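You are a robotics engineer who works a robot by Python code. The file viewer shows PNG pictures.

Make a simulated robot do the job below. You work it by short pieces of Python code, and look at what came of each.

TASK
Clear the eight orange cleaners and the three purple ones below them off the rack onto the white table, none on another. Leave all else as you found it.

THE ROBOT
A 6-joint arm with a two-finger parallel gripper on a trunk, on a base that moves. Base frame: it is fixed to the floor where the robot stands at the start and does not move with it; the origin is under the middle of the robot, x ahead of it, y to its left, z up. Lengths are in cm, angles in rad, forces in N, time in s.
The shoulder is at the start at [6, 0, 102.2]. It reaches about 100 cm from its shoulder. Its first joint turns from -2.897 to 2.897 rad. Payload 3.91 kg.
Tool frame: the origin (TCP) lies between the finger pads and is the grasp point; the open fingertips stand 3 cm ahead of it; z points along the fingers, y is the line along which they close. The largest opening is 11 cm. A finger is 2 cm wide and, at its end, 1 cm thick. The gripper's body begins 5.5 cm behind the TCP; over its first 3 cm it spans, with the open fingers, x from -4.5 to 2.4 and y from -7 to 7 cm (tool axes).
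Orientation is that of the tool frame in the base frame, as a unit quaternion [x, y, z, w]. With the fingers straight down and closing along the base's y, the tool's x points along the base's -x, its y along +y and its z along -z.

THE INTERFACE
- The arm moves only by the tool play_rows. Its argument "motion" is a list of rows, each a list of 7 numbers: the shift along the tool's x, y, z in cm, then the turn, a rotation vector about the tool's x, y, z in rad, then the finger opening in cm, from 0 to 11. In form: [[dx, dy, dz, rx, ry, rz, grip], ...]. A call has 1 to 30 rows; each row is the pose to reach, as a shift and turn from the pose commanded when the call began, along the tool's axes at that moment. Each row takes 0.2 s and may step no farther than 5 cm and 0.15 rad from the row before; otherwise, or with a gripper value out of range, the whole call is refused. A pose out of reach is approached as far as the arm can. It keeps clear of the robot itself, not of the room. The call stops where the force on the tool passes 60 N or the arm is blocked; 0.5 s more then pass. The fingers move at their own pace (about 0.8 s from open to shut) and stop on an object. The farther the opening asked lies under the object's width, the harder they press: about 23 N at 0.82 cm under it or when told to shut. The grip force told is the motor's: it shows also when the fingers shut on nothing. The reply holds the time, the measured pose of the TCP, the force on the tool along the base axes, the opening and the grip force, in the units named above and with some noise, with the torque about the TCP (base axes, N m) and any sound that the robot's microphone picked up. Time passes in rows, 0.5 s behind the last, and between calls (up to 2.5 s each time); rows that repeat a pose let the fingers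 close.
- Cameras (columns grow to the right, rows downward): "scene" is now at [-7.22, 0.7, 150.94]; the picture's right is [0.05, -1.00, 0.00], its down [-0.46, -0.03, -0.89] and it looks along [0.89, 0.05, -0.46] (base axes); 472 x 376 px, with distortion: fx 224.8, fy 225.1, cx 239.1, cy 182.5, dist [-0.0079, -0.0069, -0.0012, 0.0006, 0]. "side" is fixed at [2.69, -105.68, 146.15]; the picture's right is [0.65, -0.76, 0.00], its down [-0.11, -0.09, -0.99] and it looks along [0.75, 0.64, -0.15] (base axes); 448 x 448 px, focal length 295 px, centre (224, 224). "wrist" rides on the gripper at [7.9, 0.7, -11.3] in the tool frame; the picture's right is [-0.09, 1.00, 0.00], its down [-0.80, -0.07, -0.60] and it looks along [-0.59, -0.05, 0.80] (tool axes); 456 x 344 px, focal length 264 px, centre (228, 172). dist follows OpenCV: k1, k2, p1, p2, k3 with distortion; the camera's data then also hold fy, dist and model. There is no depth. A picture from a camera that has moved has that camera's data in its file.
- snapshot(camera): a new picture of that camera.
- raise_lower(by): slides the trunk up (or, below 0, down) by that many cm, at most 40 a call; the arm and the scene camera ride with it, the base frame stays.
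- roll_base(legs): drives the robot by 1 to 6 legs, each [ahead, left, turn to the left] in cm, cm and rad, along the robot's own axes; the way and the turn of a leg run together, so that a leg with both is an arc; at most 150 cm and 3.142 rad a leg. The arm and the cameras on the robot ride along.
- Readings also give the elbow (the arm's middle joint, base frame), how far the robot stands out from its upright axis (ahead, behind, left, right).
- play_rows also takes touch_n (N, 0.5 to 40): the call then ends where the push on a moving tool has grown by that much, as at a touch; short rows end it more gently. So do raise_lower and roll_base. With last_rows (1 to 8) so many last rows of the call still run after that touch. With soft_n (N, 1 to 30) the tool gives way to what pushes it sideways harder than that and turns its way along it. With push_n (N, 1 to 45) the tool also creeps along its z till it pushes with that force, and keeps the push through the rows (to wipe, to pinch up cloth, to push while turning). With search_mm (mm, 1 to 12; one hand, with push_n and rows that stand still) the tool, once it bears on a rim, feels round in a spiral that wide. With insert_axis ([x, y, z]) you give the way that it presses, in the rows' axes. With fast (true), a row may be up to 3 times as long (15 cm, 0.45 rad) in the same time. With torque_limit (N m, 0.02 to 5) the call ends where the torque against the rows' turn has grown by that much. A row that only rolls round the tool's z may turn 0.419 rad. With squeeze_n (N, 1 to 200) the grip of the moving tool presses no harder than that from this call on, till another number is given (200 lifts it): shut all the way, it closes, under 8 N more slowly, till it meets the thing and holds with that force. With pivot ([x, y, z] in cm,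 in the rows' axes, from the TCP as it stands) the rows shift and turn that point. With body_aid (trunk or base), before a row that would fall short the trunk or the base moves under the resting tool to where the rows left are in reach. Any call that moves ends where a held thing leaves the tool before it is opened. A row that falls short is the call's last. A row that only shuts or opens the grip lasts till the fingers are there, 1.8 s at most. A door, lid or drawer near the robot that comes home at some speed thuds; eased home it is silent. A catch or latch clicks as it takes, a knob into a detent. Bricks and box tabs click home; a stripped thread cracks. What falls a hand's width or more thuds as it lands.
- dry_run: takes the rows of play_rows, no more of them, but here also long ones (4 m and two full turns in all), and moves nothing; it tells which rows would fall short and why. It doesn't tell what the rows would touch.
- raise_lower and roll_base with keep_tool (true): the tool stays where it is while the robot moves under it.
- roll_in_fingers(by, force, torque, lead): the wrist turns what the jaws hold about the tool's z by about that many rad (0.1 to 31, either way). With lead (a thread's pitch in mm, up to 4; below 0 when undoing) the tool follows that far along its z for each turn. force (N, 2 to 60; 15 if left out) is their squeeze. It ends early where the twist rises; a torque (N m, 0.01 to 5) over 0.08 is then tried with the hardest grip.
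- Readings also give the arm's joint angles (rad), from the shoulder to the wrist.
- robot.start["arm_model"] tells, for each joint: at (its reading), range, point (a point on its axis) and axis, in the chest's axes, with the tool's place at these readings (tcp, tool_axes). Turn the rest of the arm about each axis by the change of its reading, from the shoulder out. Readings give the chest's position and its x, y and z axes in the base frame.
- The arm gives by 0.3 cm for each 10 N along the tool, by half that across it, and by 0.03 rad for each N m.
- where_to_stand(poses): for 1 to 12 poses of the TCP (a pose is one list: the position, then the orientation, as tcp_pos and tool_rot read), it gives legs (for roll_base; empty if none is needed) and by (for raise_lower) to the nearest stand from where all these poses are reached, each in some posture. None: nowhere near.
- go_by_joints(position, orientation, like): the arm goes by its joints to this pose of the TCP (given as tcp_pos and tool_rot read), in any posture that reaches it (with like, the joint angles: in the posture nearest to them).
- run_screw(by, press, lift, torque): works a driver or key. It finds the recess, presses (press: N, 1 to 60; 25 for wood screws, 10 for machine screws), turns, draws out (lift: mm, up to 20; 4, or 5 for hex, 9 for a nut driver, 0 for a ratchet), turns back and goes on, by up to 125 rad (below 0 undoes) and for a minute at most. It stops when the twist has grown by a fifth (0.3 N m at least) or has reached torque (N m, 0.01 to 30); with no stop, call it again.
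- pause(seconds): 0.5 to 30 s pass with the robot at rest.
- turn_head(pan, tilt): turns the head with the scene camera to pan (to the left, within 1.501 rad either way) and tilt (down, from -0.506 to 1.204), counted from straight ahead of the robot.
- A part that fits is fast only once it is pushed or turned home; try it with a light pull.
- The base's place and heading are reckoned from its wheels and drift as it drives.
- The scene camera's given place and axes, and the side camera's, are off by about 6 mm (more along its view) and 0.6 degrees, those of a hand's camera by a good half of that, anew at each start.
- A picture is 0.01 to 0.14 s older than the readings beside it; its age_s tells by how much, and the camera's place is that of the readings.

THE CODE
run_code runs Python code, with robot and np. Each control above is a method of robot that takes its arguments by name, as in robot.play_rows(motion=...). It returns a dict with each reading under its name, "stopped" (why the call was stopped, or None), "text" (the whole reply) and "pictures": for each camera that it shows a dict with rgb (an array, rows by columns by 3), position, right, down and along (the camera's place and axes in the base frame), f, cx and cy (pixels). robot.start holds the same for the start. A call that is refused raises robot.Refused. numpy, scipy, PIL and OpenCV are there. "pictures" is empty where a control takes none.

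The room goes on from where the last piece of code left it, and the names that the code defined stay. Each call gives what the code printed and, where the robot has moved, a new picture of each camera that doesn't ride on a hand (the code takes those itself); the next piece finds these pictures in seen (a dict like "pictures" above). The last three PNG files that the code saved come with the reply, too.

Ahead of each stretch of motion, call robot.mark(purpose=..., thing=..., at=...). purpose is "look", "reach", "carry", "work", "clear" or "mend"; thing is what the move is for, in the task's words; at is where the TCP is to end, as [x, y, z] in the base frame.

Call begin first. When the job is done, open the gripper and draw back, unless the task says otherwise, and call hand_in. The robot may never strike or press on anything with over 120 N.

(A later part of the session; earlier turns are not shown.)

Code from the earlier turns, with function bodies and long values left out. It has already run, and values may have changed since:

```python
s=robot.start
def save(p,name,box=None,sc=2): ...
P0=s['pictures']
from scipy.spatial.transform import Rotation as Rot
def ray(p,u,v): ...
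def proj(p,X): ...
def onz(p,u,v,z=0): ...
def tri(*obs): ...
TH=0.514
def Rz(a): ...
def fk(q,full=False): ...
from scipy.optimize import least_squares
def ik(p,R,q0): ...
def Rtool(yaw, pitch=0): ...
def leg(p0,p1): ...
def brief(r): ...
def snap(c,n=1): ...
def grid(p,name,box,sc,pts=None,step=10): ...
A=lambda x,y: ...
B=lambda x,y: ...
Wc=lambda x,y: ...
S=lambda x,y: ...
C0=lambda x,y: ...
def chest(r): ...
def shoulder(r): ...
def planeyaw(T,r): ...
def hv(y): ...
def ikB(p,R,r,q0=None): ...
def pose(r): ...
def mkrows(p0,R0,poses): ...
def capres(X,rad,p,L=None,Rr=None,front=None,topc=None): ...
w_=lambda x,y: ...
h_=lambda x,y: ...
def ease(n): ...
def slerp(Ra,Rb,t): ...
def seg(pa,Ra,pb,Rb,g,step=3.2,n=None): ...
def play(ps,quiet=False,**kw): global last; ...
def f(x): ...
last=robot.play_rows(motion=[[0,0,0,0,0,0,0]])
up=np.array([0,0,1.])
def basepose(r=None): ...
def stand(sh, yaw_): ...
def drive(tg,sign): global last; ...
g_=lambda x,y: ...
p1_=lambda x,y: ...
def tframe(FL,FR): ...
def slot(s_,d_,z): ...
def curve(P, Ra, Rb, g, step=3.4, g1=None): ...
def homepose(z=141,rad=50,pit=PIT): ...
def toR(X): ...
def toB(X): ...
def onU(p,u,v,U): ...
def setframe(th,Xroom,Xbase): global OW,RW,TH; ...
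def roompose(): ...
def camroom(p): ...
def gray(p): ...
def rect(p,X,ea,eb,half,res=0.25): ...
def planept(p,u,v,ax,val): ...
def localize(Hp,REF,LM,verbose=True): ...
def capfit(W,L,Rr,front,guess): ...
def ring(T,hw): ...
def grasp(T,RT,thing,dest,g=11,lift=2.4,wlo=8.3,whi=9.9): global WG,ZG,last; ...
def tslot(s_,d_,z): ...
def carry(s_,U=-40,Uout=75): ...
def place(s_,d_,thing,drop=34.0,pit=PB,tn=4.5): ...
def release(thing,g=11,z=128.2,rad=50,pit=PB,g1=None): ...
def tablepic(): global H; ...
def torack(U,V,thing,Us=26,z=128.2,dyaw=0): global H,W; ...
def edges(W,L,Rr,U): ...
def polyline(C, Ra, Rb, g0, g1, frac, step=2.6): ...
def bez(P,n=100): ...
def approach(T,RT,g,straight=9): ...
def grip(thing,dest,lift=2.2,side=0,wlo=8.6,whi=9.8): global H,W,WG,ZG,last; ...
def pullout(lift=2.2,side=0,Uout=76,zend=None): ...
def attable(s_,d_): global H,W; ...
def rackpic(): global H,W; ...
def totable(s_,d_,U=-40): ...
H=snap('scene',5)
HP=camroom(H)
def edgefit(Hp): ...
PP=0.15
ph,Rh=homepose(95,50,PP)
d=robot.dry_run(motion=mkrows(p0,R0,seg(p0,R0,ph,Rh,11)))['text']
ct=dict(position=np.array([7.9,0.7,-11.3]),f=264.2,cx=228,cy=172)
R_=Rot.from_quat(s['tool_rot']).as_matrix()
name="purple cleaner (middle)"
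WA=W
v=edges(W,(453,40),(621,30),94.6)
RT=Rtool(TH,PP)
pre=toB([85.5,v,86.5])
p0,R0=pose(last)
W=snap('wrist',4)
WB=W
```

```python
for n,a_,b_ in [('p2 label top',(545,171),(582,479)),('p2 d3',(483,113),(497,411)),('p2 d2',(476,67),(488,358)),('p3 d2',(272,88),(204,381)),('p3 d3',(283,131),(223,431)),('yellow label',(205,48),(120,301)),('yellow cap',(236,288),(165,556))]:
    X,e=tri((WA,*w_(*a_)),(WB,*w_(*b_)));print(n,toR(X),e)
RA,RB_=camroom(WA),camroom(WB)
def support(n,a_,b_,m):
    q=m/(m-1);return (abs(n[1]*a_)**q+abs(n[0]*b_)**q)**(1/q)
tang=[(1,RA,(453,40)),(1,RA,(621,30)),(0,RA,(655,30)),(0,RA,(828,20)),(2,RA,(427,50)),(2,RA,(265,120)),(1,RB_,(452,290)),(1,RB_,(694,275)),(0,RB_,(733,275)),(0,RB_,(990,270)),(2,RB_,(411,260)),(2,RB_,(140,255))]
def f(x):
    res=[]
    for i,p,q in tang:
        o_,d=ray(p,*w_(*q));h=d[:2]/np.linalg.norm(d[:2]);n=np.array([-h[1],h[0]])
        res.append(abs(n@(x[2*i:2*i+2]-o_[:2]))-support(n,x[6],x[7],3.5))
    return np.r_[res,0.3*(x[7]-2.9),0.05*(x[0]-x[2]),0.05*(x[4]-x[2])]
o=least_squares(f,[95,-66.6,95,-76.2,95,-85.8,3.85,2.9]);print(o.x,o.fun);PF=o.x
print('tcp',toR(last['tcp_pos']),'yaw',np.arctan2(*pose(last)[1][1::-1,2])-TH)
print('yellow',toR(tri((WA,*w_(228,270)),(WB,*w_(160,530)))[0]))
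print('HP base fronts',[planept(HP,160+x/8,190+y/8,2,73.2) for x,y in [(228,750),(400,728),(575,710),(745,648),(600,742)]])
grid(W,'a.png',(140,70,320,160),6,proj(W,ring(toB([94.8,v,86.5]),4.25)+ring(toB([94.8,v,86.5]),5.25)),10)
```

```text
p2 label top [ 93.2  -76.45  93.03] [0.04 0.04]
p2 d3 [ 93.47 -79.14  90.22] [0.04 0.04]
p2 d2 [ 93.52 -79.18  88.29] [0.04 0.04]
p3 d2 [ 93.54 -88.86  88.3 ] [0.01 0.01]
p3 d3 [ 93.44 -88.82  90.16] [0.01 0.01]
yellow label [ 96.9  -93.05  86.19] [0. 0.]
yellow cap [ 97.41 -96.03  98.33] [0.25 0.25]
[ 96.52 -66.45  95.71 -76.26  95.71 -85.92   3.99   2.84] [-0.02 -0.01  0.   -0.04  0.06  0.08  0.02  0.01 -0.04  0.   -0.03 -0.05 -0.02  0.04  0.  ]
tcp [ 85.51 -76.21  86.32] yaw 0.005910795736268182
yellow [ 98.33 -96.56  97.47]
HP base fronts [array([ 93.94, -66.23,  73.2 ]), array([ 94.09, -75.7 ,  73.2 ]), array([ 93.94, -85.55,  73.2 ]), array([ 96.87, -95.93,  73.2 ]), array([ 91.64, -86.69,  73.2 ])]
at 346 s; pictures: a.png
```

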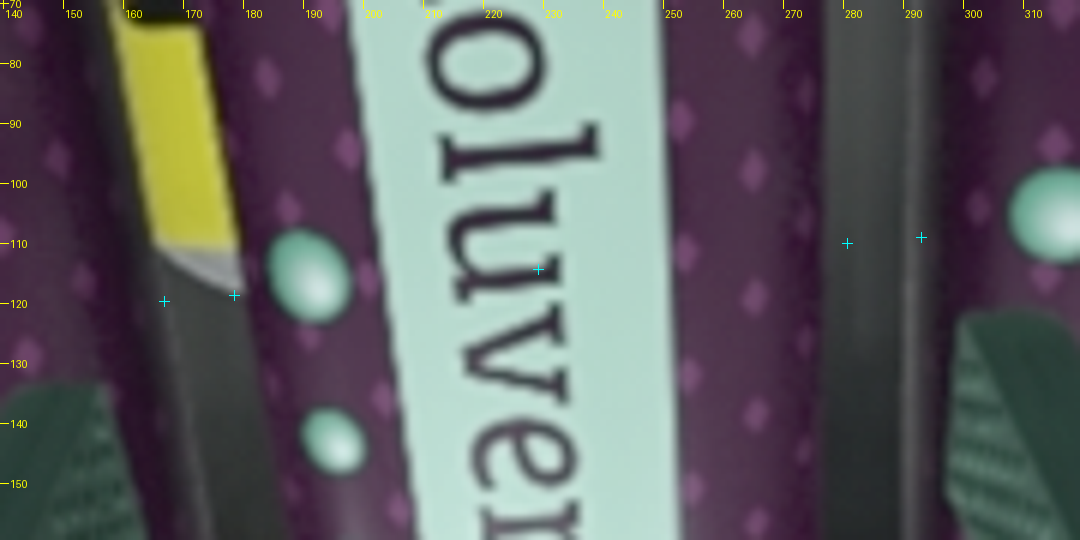

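```python
def toolfromcam(Wp):
    Rc_=np.stack([Wp[k] for k in('right','down','along')],1);Rt_=np.stack([ct[k] for k in('right','down','along')],1)
    R=Rc_@Rt_.T;return Wp['position']-R@np.array([7.88,0.68,-11.33]),R
print(toR(toolfromcam(W)[0]),toR(last['tcp_pos']))
def finemove(T,g,step=1.3,**kw):
    global last
    p0,R0=toolfromcam(W)
    last=robot.play_rows(motion=mkrows(p0,R0,seg(p0,R0,T,R0,g,step=step)),**kw);brief(last);print('at',toR(last['tcp_pos']))
finemove(toB([90.6,-76.26,86.3]),8.5)
W=snap('wrist',4);W['rgb']=(255*(W['rgb']/255.)**0.7).astype(np.uint8)
pt,Rt=toolfromcam(W);print(toR(pt))
grid(W,'a.png',(100,60,360,230),4.5,proj(W,[pt+Rt@np.array([0,y,0])+5.2*hv(TH) for y in(-5.24,-4.24,0,4.24,5.24)]),10)
```

```text
[ 85.6  -76.26  86.56] [ 85.51 -76.21  86.32]
{'stopped': None, 'time': 347.4, 'tcp_pos': [82.57, -29.48, 86.31], 'force': [0.0, -0.4, 0.3], 'moment': [-0.01, 0.01, -0.02], 'finger_gap': 8.48, 'grip_force': 0.0, 'joint angles': [-0.752, 1.342, 0.0, 1.428, -0.019, -1.054, 0.009], 'robot x, y, heading': [13.24, -57.04, -0.235], 'chest position': [13.07, -56.77, 110.02]}
  >> joints allow a turn about the tool's z of: [2.967, -2.967]
at [ 90.48 -76.3   86.31]
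[ 90.57 -76.28  86.31]
at 347 s; pictures: scene, side, a.png
```

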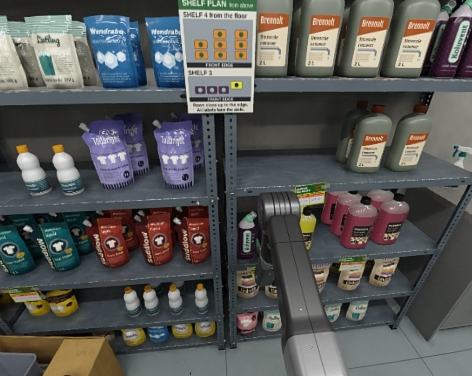

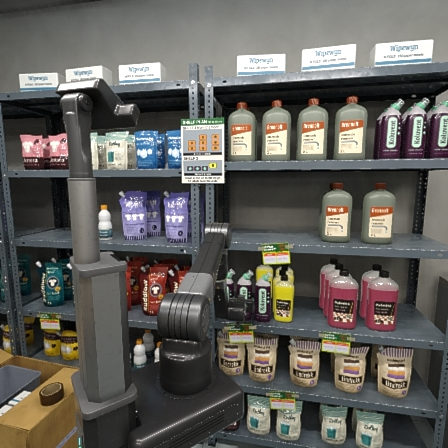

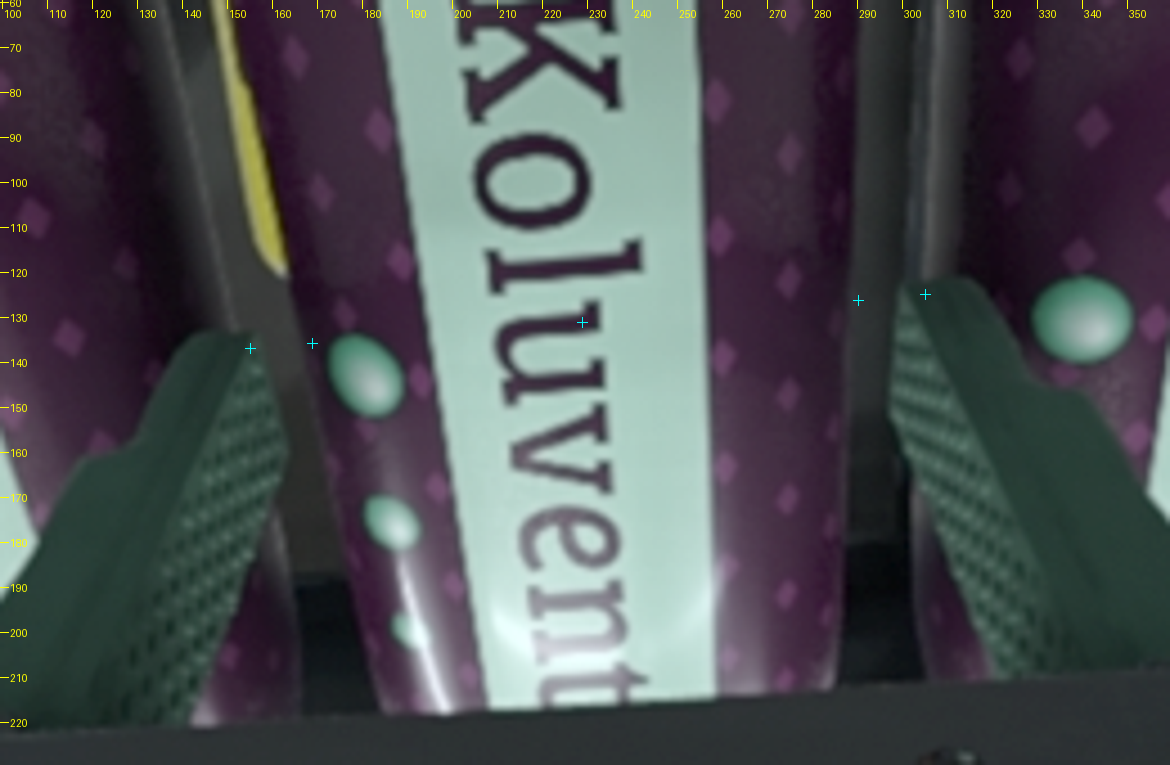

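```python
RC=camroom(W)
def latfit(p,pts,U=95.8):
    def f(x):
        res=[]
        for q in pts:
            o_,d=ray(p,*q);h=d[:2]/np.linalg.norm(d[:2]);n=np.array([-h[1],h[0]])
            res.append(abs(n@(np.array([U,x[0]])-o_[:2]))-support(n,x[1],2.84,3.5))
        return res
    o_,d=ray(p,*np.mean(pts,0));v0=o_[1]+d[1]*(U-o_[0])/d[0]
    return least_squares(f,[v0,3.95]).x
v,hw=latfit(RC,[(167.3,136.2),(288.9,126.7)]);print(v,hw)
assert abs(v+76.27)<0.15
finemove(toB([94.1,v,86.3]),8.5,step=0.7,touch_n=2.5)
W=snap('wrist',2);W['rgb']=(255*(W['rgb']/255.)**0.7).astype(np.uint8)
grid(W,'b.png',(0,0,456,240),2.5,None,20)
assert not last['stopped']
grip(name,tslot(63,11,94.7),wlo=7.4,whi=8.3)
rackpic()
```

```text
-76.32890427306786 4.017776300610865
{'stopped': None, 'time': 349.2, 'tcp_pos': [85.75, -27.71, 86.34], 'force': [0.0, -0.1, 0.6], 'moment': [-0.01, -0.04, -0.03], 'finger_gap': 8.48, 'grip_force': 0.0, 'joint angles': [-0.75, 1.367, 0.0, 1.311, -0.023, -0.962, 0.012], 'robot x, y, heading': [13.24, -57.04, -0.235], 'chest position': [13.08, -56.77, 110.02]}
  >> joints allow a turn about the tool's z of: [2.967, -2.967]
at [ 94.12 -76.36  86.34]
{'stopped': None, 'time': 350.6, 'tcp_pos': [85.8, -27.73, 86.32], 'force': [-1.6, 0.5, 0.1], 'moment': [-0.01, 0.0, 0.04], 'finger_gap': 7.8, 'grip_force': 23.1, 'joint angles': [-0.75, 1.365, 0.0, 1.309, -0.012, -0.953, 0.009], 'robot x, y, heading': [13.24, -57.04, -0.235], 'chest position': [12.99, -56.65, 110.06]}
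  >> mean force: [-0.54, 0.55, -0.08]
  >> joints allow a turn about the tool's z of: [2.967, -2.967]
at 351 s; pictures: scene, side, b.png, a.png
```

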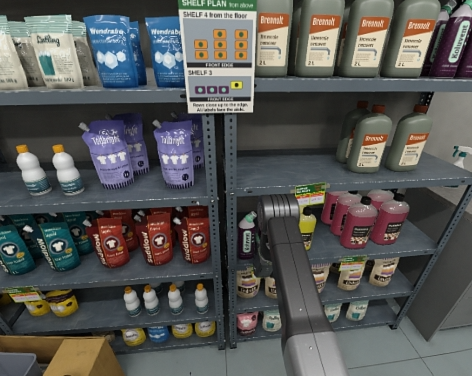

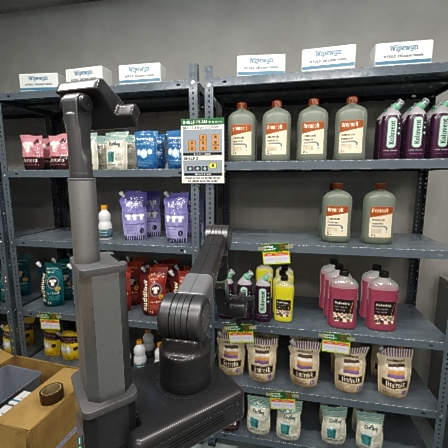

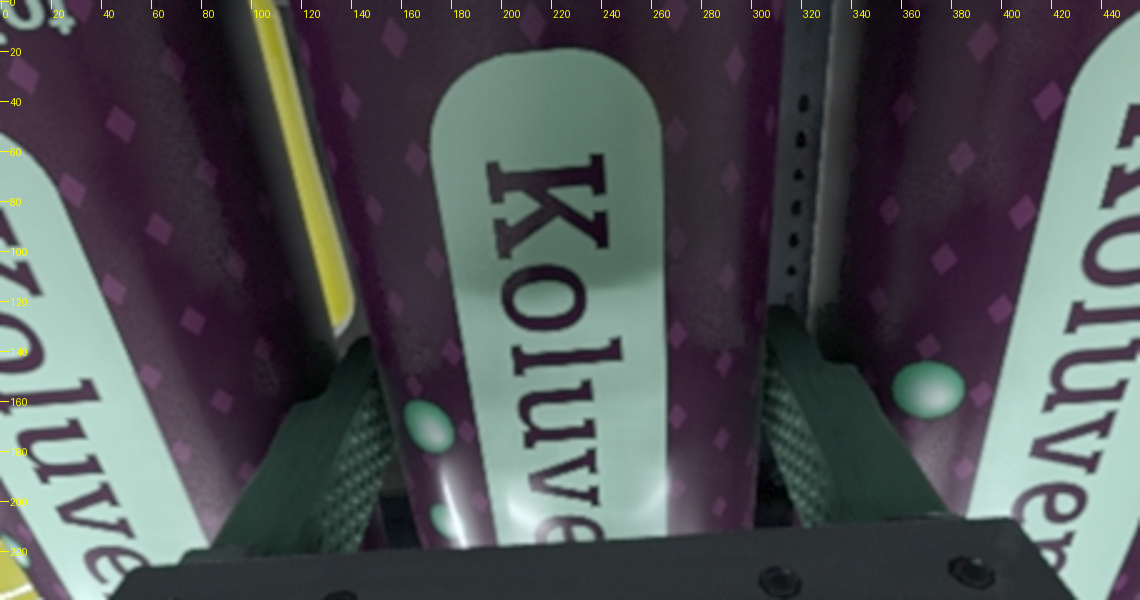

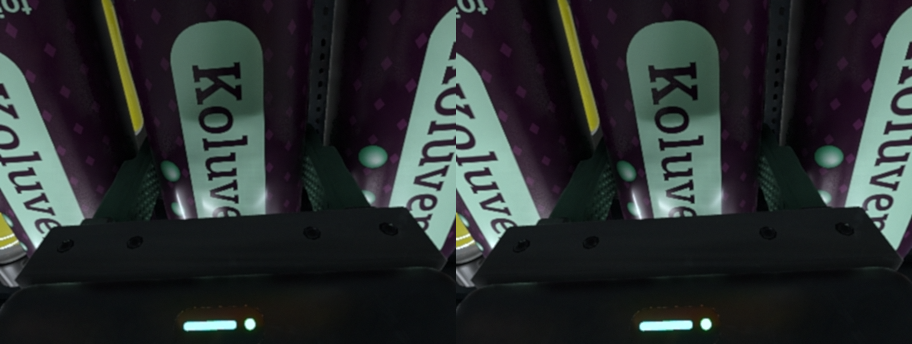

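```python
def pullpurple(lift=2.0,side=0,out=10.5):
    p0,R0=pose(last);f_=hv(TH);l_=hv(TH+np.pi/2)
    ph,Rh=homepose(99.5,51,PP)
    p1=p0+lift*up-0.4*f_;p2=p0+lift*up-out*f_+side*l_
    C_=np.vstack([bez([p1,p1-2*f_+side*l_,p2]),bez([p2,p2-7*f_,ph])[1:]])
    L=np.r_[0,np.cumsum(np.linalg.norm(np.diff(C_,axis=0),axis=1))];ps=[(p0+0.35*lift*up,R0,0),(p0+0.8*lift*up-0.1*f_,R0,0),(p1,R0,0)]
    for e in ease(int(np.ceil(L[-1]/2.6))):
        k=np.clip((e*L[-1]-L[99])/(L[-1]-L[99]),0,1)
        ps.append((np.array([np.interp(e*L[-1],L,C_[:,j]) for j in range(3)]),slerp(R0,Rh,k),0))
    d=robot.dry_run(motion=mkrows(p0,R0,ps))['text'];assert 'every row' in d,d
    play(ps);assert not last['stopped'] and last['force'][2]<-3
    print(toR(last['tcp_pos']))
pullpurple();rackpic()
```

```text
{'stopped': None, 'time': 354.0, 'tcp_pos': [65.64, -37.52, 99.47], 'force': [0.9, 0.2, -8.3], 'moment': [-0.08, 0.08, -0.02], 'finger_gap': 7.8, 'grip_force': 23.1, 'joint angles': [-0.784, 0.962, 0.0, 2.093, 0.007, -1.339, -0.002], 'robot x, y, heading': [13.24, -57.04, -0.235], 'chest position': [12.96, -56.68, 110.05]}
  >> joints allow a turn about the tool's z of: [2.967, -2.967]
[ 71.8  -74.79  99.47]
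at 354 s; pictures: scene, side, a.png
```

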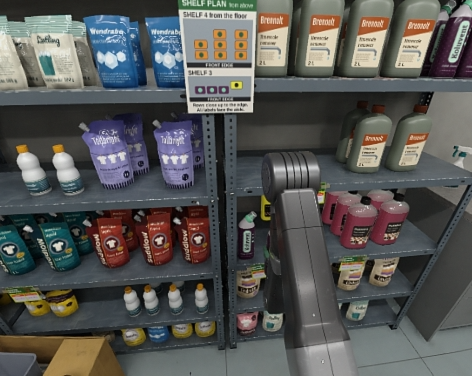

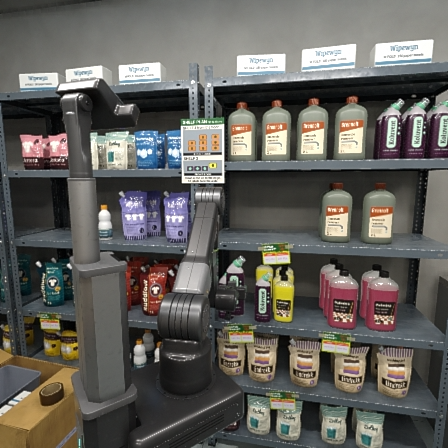

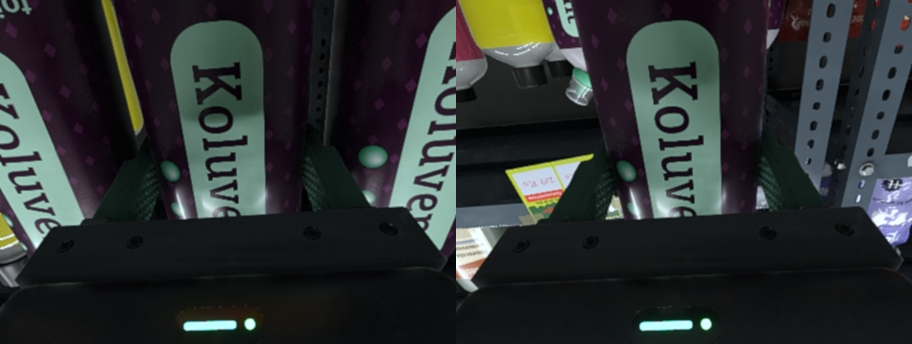

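```python
totable(63,11,-34)
```

```text
{'stopped': None, 'time': 362.1, 'tcp_pos': [-13.7, -213.24, 99.52], 'force': [0.1, 0.9, -8.2], 'moment': [0.05, -0.12, -0.03], 'finger_gap': 7.8, 'grip_force': 22.7, 'joint angles': [-0.784, 0.962, 0.0, 2.096, 0.007, -1.342, -0.002], 'robot x, y, heading': [38.4, -191.44, 2.954], 'chest position': [37.78, -191.4, 110.15]}
  >> cut short: leg 1, 2
aim [  37.4  -191.71   -3.39] took 8.100000000000023
edge fit 20 [-0.014, 1.427, -0.438] 0.02
edge fit 20 [0.0, -0.005, -0.003] 0.01
edge fit 20 [-0.0, -0.002, -0.0] 0.01
room pose [ -29.11 -192.11    2.38]
landing error [0.67 2.07 0.01]
at 362 s; pictures: scene, side, a.png, b.png
```

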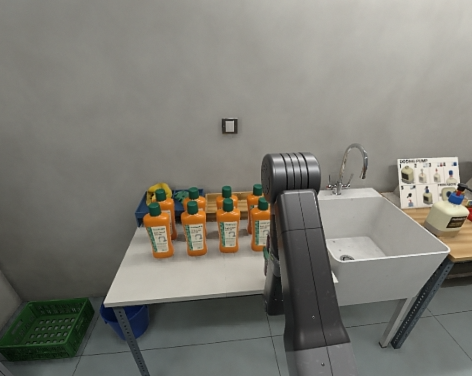

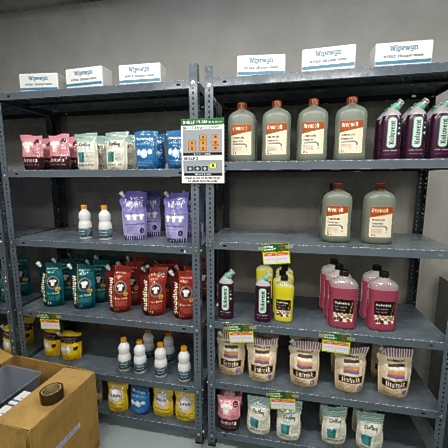

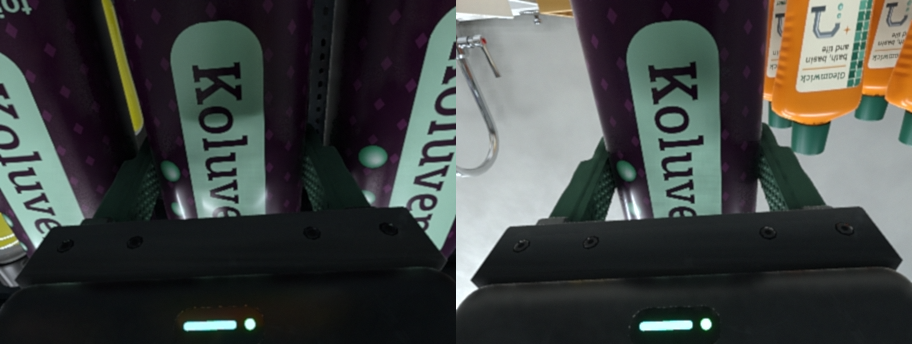

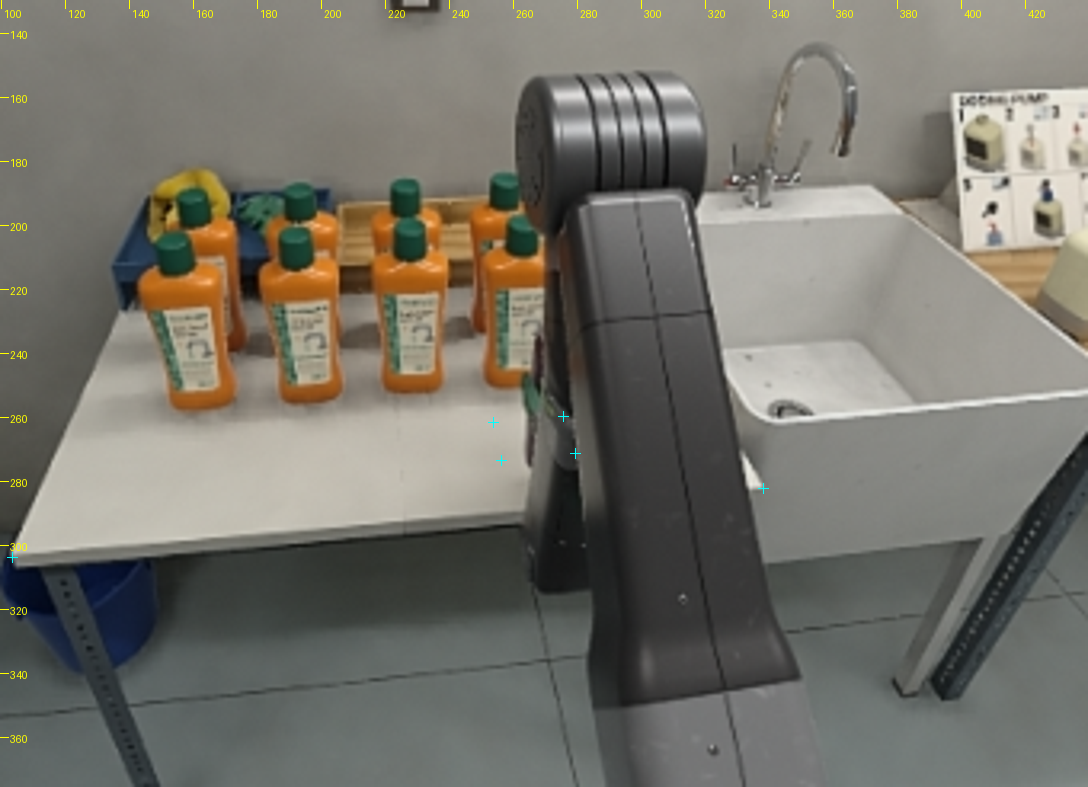

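```python
def placep(s_,d_,thing,drop=-8.2,over=1.6,dyaw=0):
    G=toB(tslot(s_,d_,ZG-drop));RP=Rtool(TH+np.pi+dyaw,PP)
    robot.mark(purpose="carry",thing=thing,at=G.tolist())
    p0,R0=pose(last);G1=G+over*up;f0=last['force'][2]
    ps=curve([p0,np.r_[G[:2],p0[2]-1],G1],R0,RP,0,step=2.2)
    d=robot.dry_run(motion=mkrows(p0,R0,ps))['text'];assert 'every row is in reach' in d,d
    play(ps);assert not last['stopped'] and abs(last['force'][2]-f0)<3
    p0,R0=pose(last)
    play([(p0-up*0.3*i,R0,0) for i in range(1,11)],touch_n=4.5)
    print('touch z',last['tcp_pos'][2],'expected',G[2])
    assert last['stopped'] and abs(last['tcp_pos'][2]-G[2])<1.1
def releasep(thing,g=9.4,rad=50):
    ph,Rh=homepose(95,rad,PP)
    robot.mark(purpose="clear",thing=thing,at=ph.tolist())
    p0,R0=pose(last)
    play([(p0-0.1*up,R0,g)]*2);assert last['finger_gap']>g-0.6
    p0,R0=pose(last);b=-R0[:,2].copy();b[2]=0;b/=np.linalg.norm(b)
    d=max(9,(ph-p0)@b)
    ps=seg(p0,R0,p0+d*b+0.5*up,R0,g,step=2.4)
    dr=robot.dry_run(motion=mkrows(p0,R0,ps))['text'];assert 'every row is in reach' in dr,dr
    play(ps);print(toR(last['tcp_pos']))
placep(63,9.3,name);releasep(name)
W=snap('wrist');save(W,'a.png');tablepic()
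```

```text
{'stopped': None, 'time': 363.5, 'tcp_pos': [-19.74, -218.98, 95.96], 'force': [-0.2, 0.4, -8.2], 'moment': [0.05, -0.1, 0.05], 'finger_gap': 7.8, 'grip_force': 23.3, 'joint angles': [-0.822, 1.063, 0.0, 1.841, 0.058, -1.185, -0.014], 'robot x, y, heading': [38.41, -191.44, 2.954], 'chest position': [37.75, -191.44, 110.15]}
  >> joints allow a turn about the tool's z of: [2.967, -2.967]
{'stopped': "stopped in row 8: the force on the tool changed by as much as was asked; the commanded pose now lies on the row's line, as far along as the tool got", 'time': 365.5, 'tcp_pos': [-19.72, -218.99, 94.34], 'force': [-0.4, -0.1, -4.3], 'moment': [-0.04, 0.01, -0.04], 'finger_gap': 7.8, 'grip_force': 23.4, 'joint angles': [-0.824, 1.107, 0.0, 1.827, 0.058, -1.22, -0.012], 'robot x, y, heading': [38.4, -191.44, 2.954], 'chest position': [37.76, -191.42, 110.14]}
  >> joints allow a turn about the tool's z of: [2.967, -2.967]
  >> stopped in row 8: the force on the tool changed by as much as was asked; the commanded pose now lies on the row's line, as far along as the tool got
touch z 94.34 expected 94.51999999999998
{'stopped': None, 'time': 366.8, 'tcp_pos': [-19.71, -218.78, 94.2], 'force': [-0.1, -0.6, 0.2], 'moment': [0.0, 0.01, -0.01], 'finger_gap': 9.37, 'grip_force': 0.0, 'joint angles': [-0.822, 1.114, 0.0, 1.827, 0.056, -1.223, -0.012], 'robot x, y, heading': [38.41, -191.44, 2.954], 'chest position': [37.8, -191.41, 110.15]}
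  >> joints allow a turn about the tool's z of: [2.967, -2.967]
{'stopped': None, 'time': 368.1, 'tcp_pos': [-12.27, -213.84, 94.78], 'force': [0.3, 0.7, 0.1], 'moment': [0.02, 0.02, 0.01], 'finger_gap': 9.37, 'grip_force': 0.0, 'joint angles': [-0.836, 1.114, 0.0, 2.073, 0.068, -1.47, 0.003], 'robot x, y, heading': [38.4, -191.44, 2.954], 'chest position': [37.82, -191.4, 110.15]}
  >> joints allow a turn about the tool's z of: [2.967, -2.967]
[ -83.81 -183.32   94.78]
at 368 s; pictures: scene, side, a.png, c.png
```

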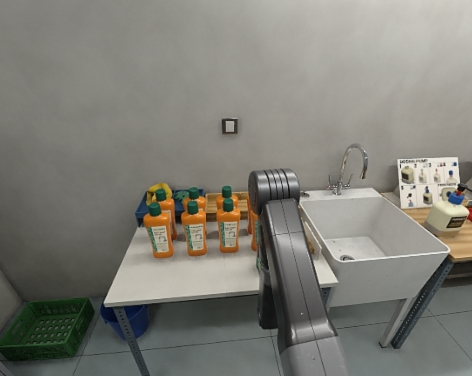

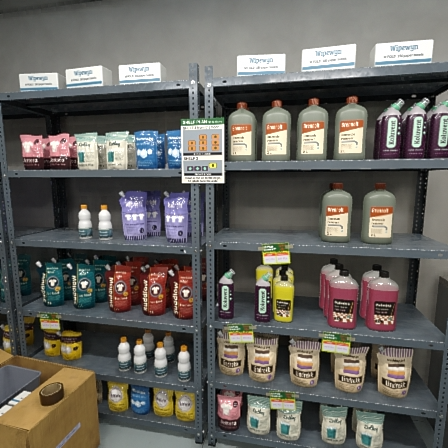

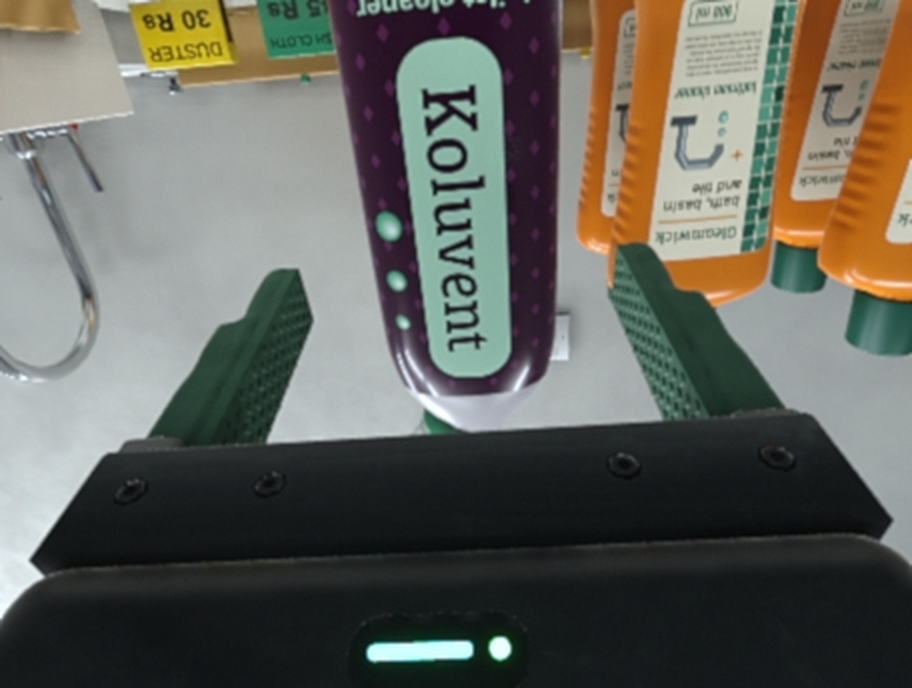

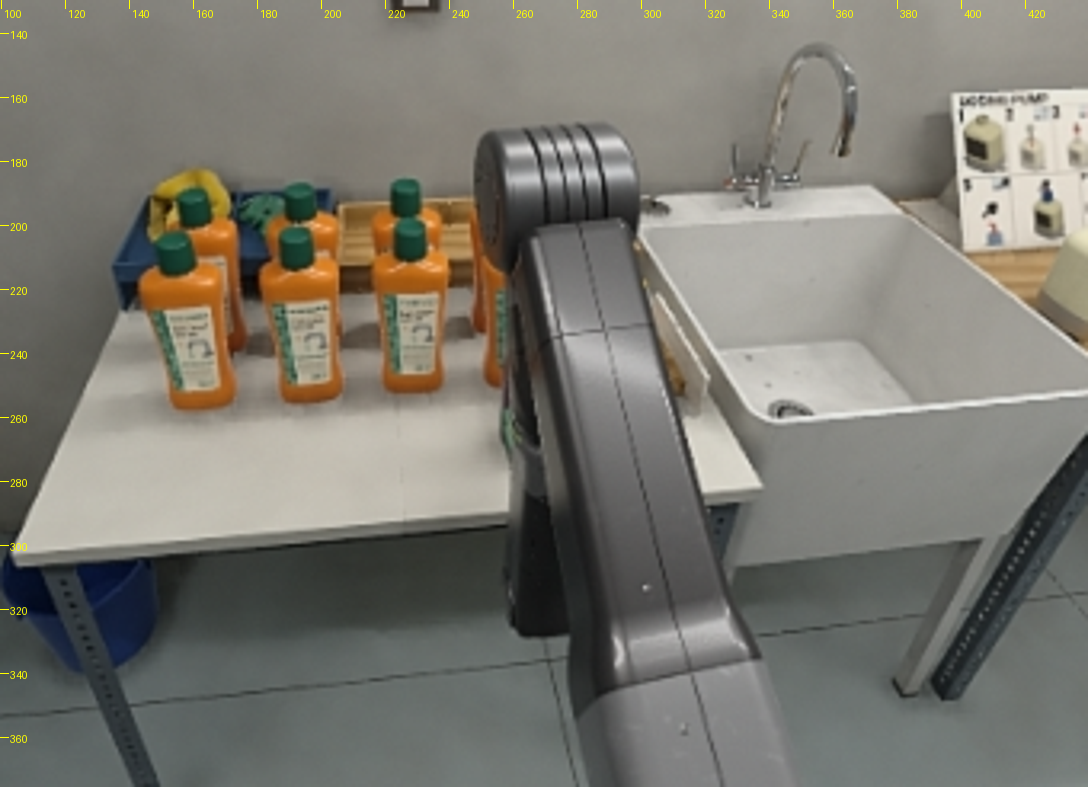

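```python
name="purple cleaner (right)"
torack(95.8,-85.92,name,Us=27,z=87.5)
```

```text
{'stopped': None, 'time': 376.1, 'tcp_pos': [71.33, -44.1, 94.76], 'force': [-0.4, 0.0, -0.2], 'moment': [-0.01, -0.02, 0.02], 'finger_gap': 9.37, 'grip_force': 0.0, 'joint angles': [-0.838, 1.114, 0.0, 2.073, 0.068, -1.47, 0.003], 'robot x, y, heading': [18.66, -61.35, -0.299], 'chest position': [18.99, -61.23, 110.1]}
  >> cut short: leg 1, 2
aim [ 17.74 -63.65   6.07] took 8.0
loc 18 [ 0.04 -0.65  1.26] [0.6 0.7 0.6 0.2 0.7 0.2 1.1 0.2 0.1 8.3 0.1 0.8 0.2 0.6 0.8 0.5 0.6 0.3]
loc 18 [0.   0.03 0.05] [0.1 0.1 0.1 0.1 0.1 0.1 1.2 0.6 0.1 8.  0.5 0.6 0.6 0.1 0.1 0.4 0.4 0.4]
room pose [ 22.15 -74.14  -0.81] -0.815
landing error [-0.63  1.1  -0.04] tcp [ 76.48 -85.11  94.76]
at 376 s; pictures: scene, side, a.png
```

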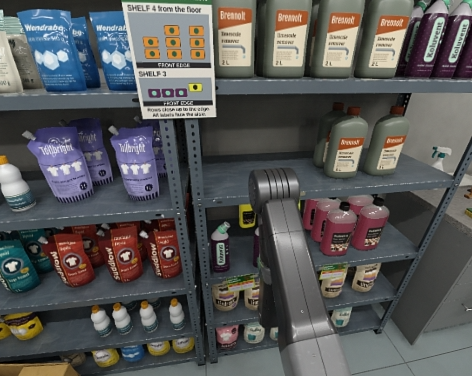

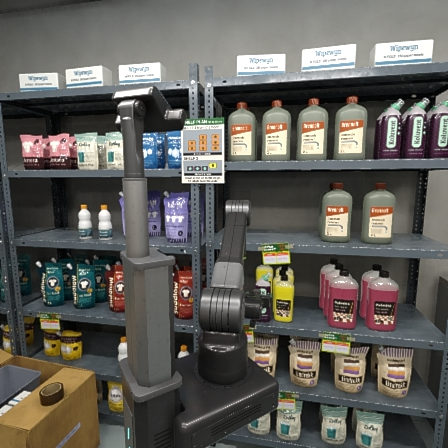

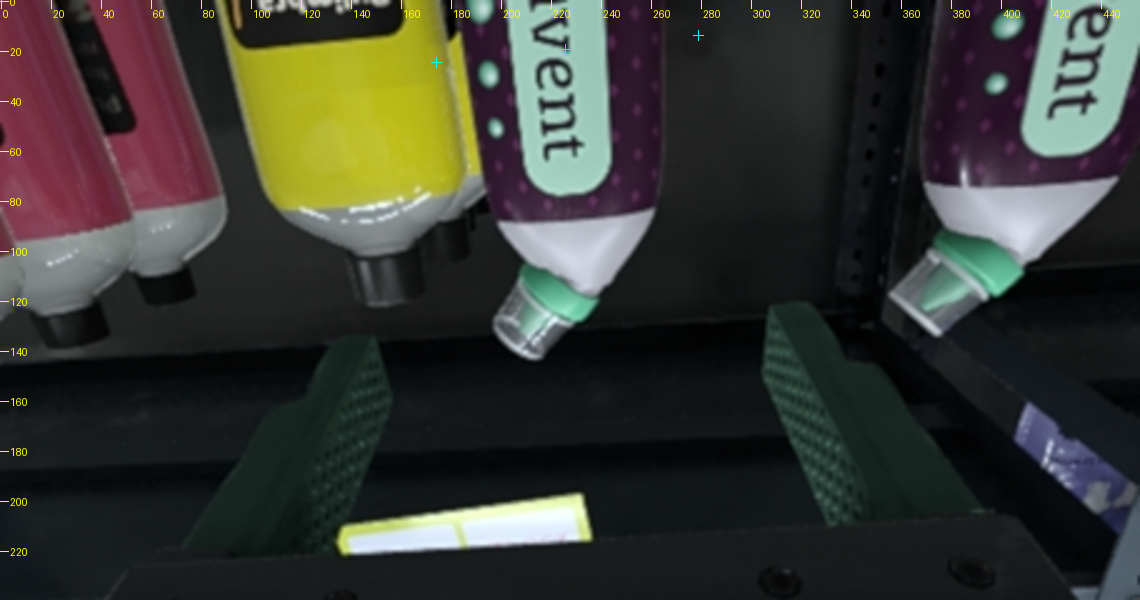

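```python
RC=camroom(W);RD=RC
print('label top',planept(RC,*w_(567,196),2,93.03),'p1 label top',planept(RC,*w_(1060,157),2,93.03))
v,hw=latfit(RC,[w_(466,58),w_(666,42)]);print(v,hw)
print('yellow edges',onU(W,*w_(442,60),99.5),onU(W,*w_(232,80),99.5))
print('label w',onU(W,*w_(512,100),93.1)-onU(W,*w_(610,92),93.1), planept(RB_,*w_(509,290),0,93.1)-planept(RB_,*w_(629,281),0,93.1))
print('p1',latfit(RC,[w_(921,40),w_(1140,135)],95.8))
```

```text
label top [ 93.56 -86.14  93.03] p1 label top [ 93.26 -66.53  93.03]
-85.82669325503532 4.081243331049219
yellow edges [ 99.5  -91.96  87.34] [  99.5  -102.42   87.27]
label w [ 0.   -3.87 -0.05] [ 0.   -3.67 -0.04]
p1 [-67.02   4.02]
at 376 s; pictures: none, as the robot has not moved
```

```python
T=toB([94.1,-85.86,86.3]);RT=Rtool(TH,PP)
robot.mark(purpose="reach",thing=name,at=T.tolist())
approach(T,RT,9.4,straight=8)
grip(name,tslot(48,9.3,94.4),wlo=7.4,whi=8.3)
pullpurple(1.8);rackpic()
```

```text
{'stopped': None, 'time': 378.2, 'tcp_pos': [86.99, -35.88, 86.26], 'force': [-0.9, 0.1, 0.0], 'moment': [-0.01, 0.01, 0.01], 'finger_gap': 9.37, 'grip_force': 0.1, 'joint angles': [-0.796, 1.333, 0.0, 1.489, -0.017, -1.107, 0.005], 'robot x, y, heading': [18.67, -61.36, -0.301], 'chest position': [19.16, -60.94, 110.07]}
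  >> joints allow a turn about the tool's z of: [2.967, -2.967]
arrived [ 94.15 -85.68  86.26] aim [ 94.1  -85.86  86.3 ]
{'stopped': None, 'time': 379.2, 'tcp_pos': [86.97, -35.88, 86.26], 'force': [-0.3, -0.8, -0.3], 'moment': [0.04, -0.01, -0.01], 'finger_gap': 7.78, 'grip_force': 22.5, 'joint angles': [-0.796, 1.332, 0.0, 1.489, -0.017, -1.101, 0.005], 'robot x, y, heading': [18.67, -61.36, -0.301], 'chest position': [19.14, -60.96, 110.07]}
  >> mean force: [-0.18, -0.6, 0.31]
  >> joints allow a turn about the tool's z of: [2.967, -2.967]
{'stopped': None, 'time': 382.4, 'tcp_pos': [73.2, -45.52, 99.72], 'force': [-0.1, -0.4, -8.5], 'moment': [-0.07, 0.07, 0.01], 'finger_gap': 7.78, 'grip_force': 22.8, 'joint angles': [-0.764, 0.956, 0.0, 2.091, -0.012, -1.33, 0.003], 'robot x, y, heading': [18.67, -61.36, -0.301], 'chest position': [19.15, -60.96, 110.06]}
  >> joints allow a turn about the tool's z of: [2.967, -2.967]
[ 77.4  -87.27  99.72]
at 382 s; pictures: scene, side, a.png
```

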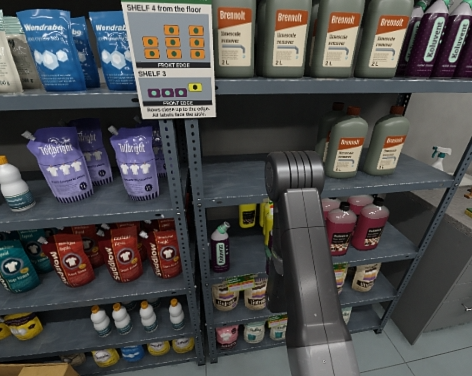

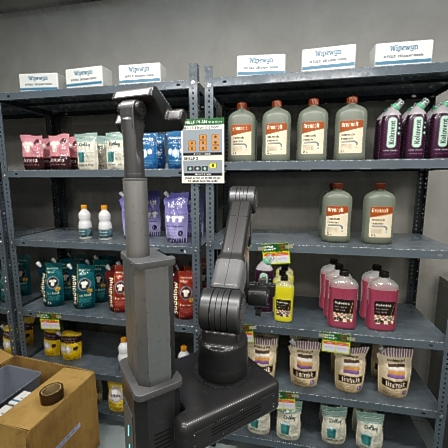

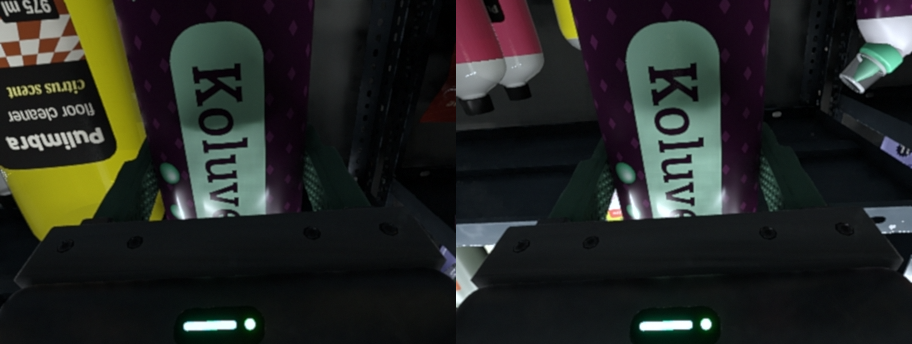

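```python
totable(48,11,-33)
```

```text
{'stopped': None, 'time': 390.7, 'tcp_pos': [-1.49, -226.7, 99.69], 'force': [0.0, 0.0, -8.1], 'moment': [0.05, -0.05, 0.03], 'finger_gap': 7.78, 'grip_force': 23.2, 'joint angles': [-0.764, 0.951, 0.0, 2.093, -0.01, -1.325, 0.002], 'robot x, y, heading': [50.03, -203.51, 2.979], 'chest position': [49.76, -203.7, 110.05]}
  >> cut short: leg 1, 2
aim [  40.95 -203.94   -3.4 ] took 8.300000000000011
edge fit 19 [-0.034, -6.591, -0.053] 0.04
edge fit 18 [0.0, 0.012, -0.01] 0.02
edge fit 18 [-0.0, 0.002, -0.001] 0.02
room pose [ -21.7  -210.45    2.4 ]
landing error [ 7.08 -1.27  0.03]
at 391 s; pictures: scene, side, a.png, b.png
```

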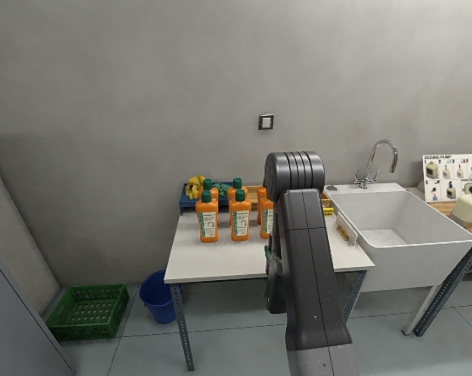

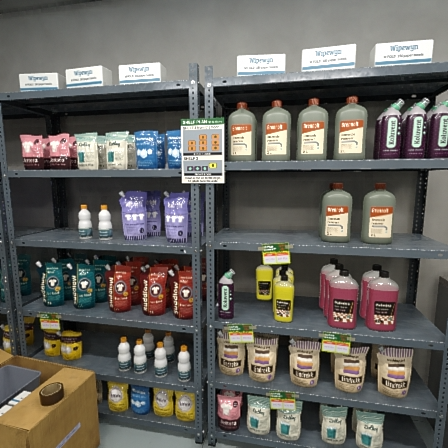

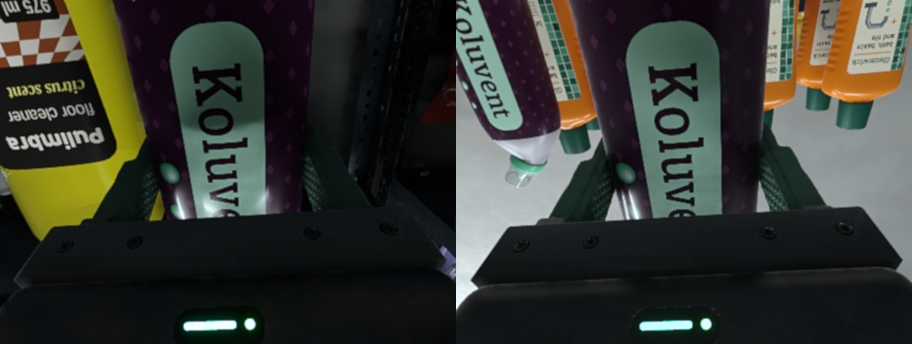

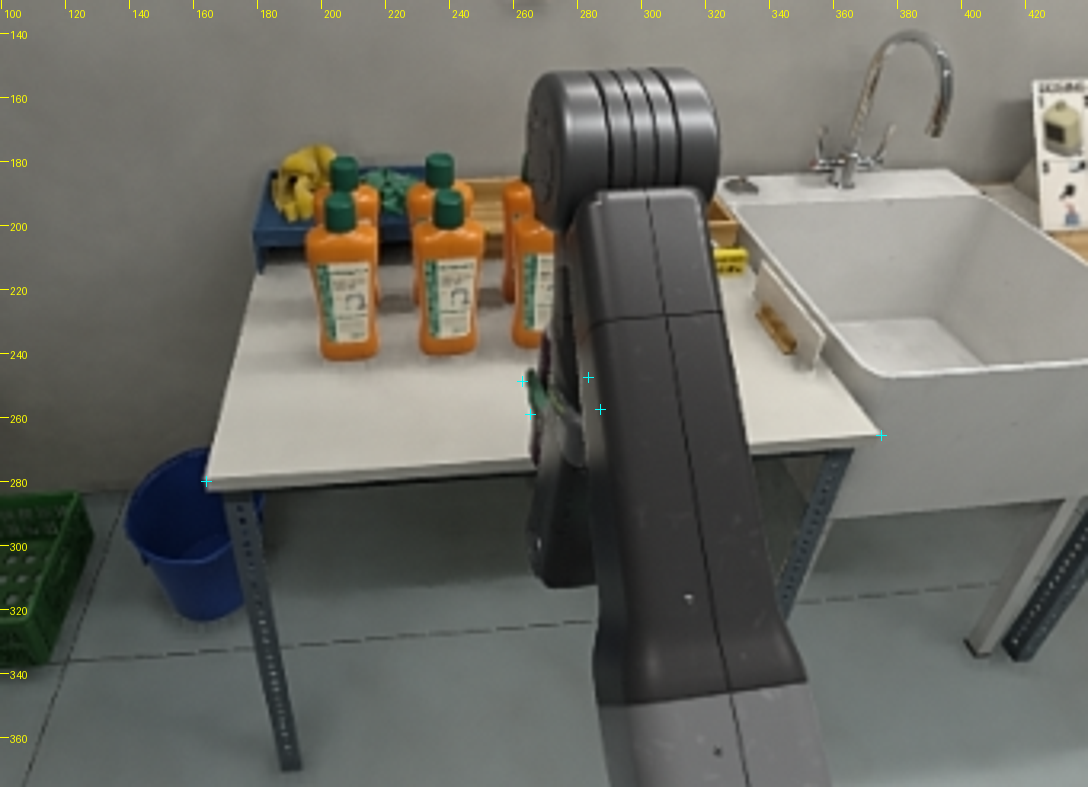

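```python
placep(48,9.3,name,drop=-8.05,over=1.2);releasep(name)
W=snap('wrist');save(W,'a.png');tablepic()
```

```text
{'stopped': None, 'time': 392.8, 'tcp_pos': [-16.15, -232.42, 95.39], 'force': [0.5, 0.5, -8.2], 'moment': [0.04, -0.1, -0.06], 'finger_gap': 7.78, 'grip_force': 22.7, 'joint angles': [-0.705, 1.112, 0.0, 1.618, -0.037, -1.007, 0.012], 'robot x, y, heading': [50.03, -203.51, 2.979], 'chest position': [49.8, -203.71, 110.13]}
  >> joints allow a turn about the tool's z of: [2.967, -2.967]
{'stopped': "stopped in row 6: the force on the tool changed by as much as was asked; the commanded pose now lies on the row's line, as far along as the tool got", 'time': 394.4, 'tcp_pos': [-16.13, -232.61, 94.34], 'force': [-0.6, 0.4, -6.9], 'moment': [0.06, -0.08, -0.03], 'finger_gap': 7.78, 'grip_force': 23.3, 'joint angles': [-0.709, 1.138, 0.0, 1.609, -0.033, -1.023, 0.01], 'robot x, y, heading': [50.03, -203.51, 2.979], 'chest position': [49.81, -203.71, 110.12]}
  >> joints allow a turn about the tool's z of: [2.967, -2.967]
  >> stopped in row 6: the force on the tool changed by as much as was asked; the commanded pose now lies on the row's line, as far along as the tool got
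touch z 94.34 expected 94.30999999999999
{'stopped': None, 'time': 395.1, 'tcp_pos': [-16.18, -232.57, 94.29], 'force': [0.0, -0.1, -1.0], 'moment': [0.01, -0.01, 0.0], 'finger_gap': 9.39, 'grip_force': 0.0, 'joint angles': [-0.707, 1.143, 0.0, 1.604, -0.035, -1.033, 0.01], 'robot x, y, heading': [50.03, -203.51, 2.979], 'chest position': [49.97, -203.72, 110.14]}
  >> joints allow a turn about the tool's z of: [2.967, -2.967]
{'stopped': None, 'time': 396.9, 'tcp_pos': [-2.26, -223.51, 94.99], 'force': [-0.1, 0.2, -0.1], 'moment': [0.03, -0.05, 0.01], 'finger_gap': 9.39, 'grip_force': 0.0, 'joint angles': [-0.693, 1.107, 0.0, 2.073, -0.042, -1.461, -0.005], 'robot x, y, heading': [50.03, -203.51, 2.979], 'chest position': [50.02, -203.69, 110.13]}
  >> joints allow a turn about the tool's z of: [2.967, -2.967]
[ -76.38 -198.47   94.99]
at 397 s; pictures: scene, side, a.png, c.png
```

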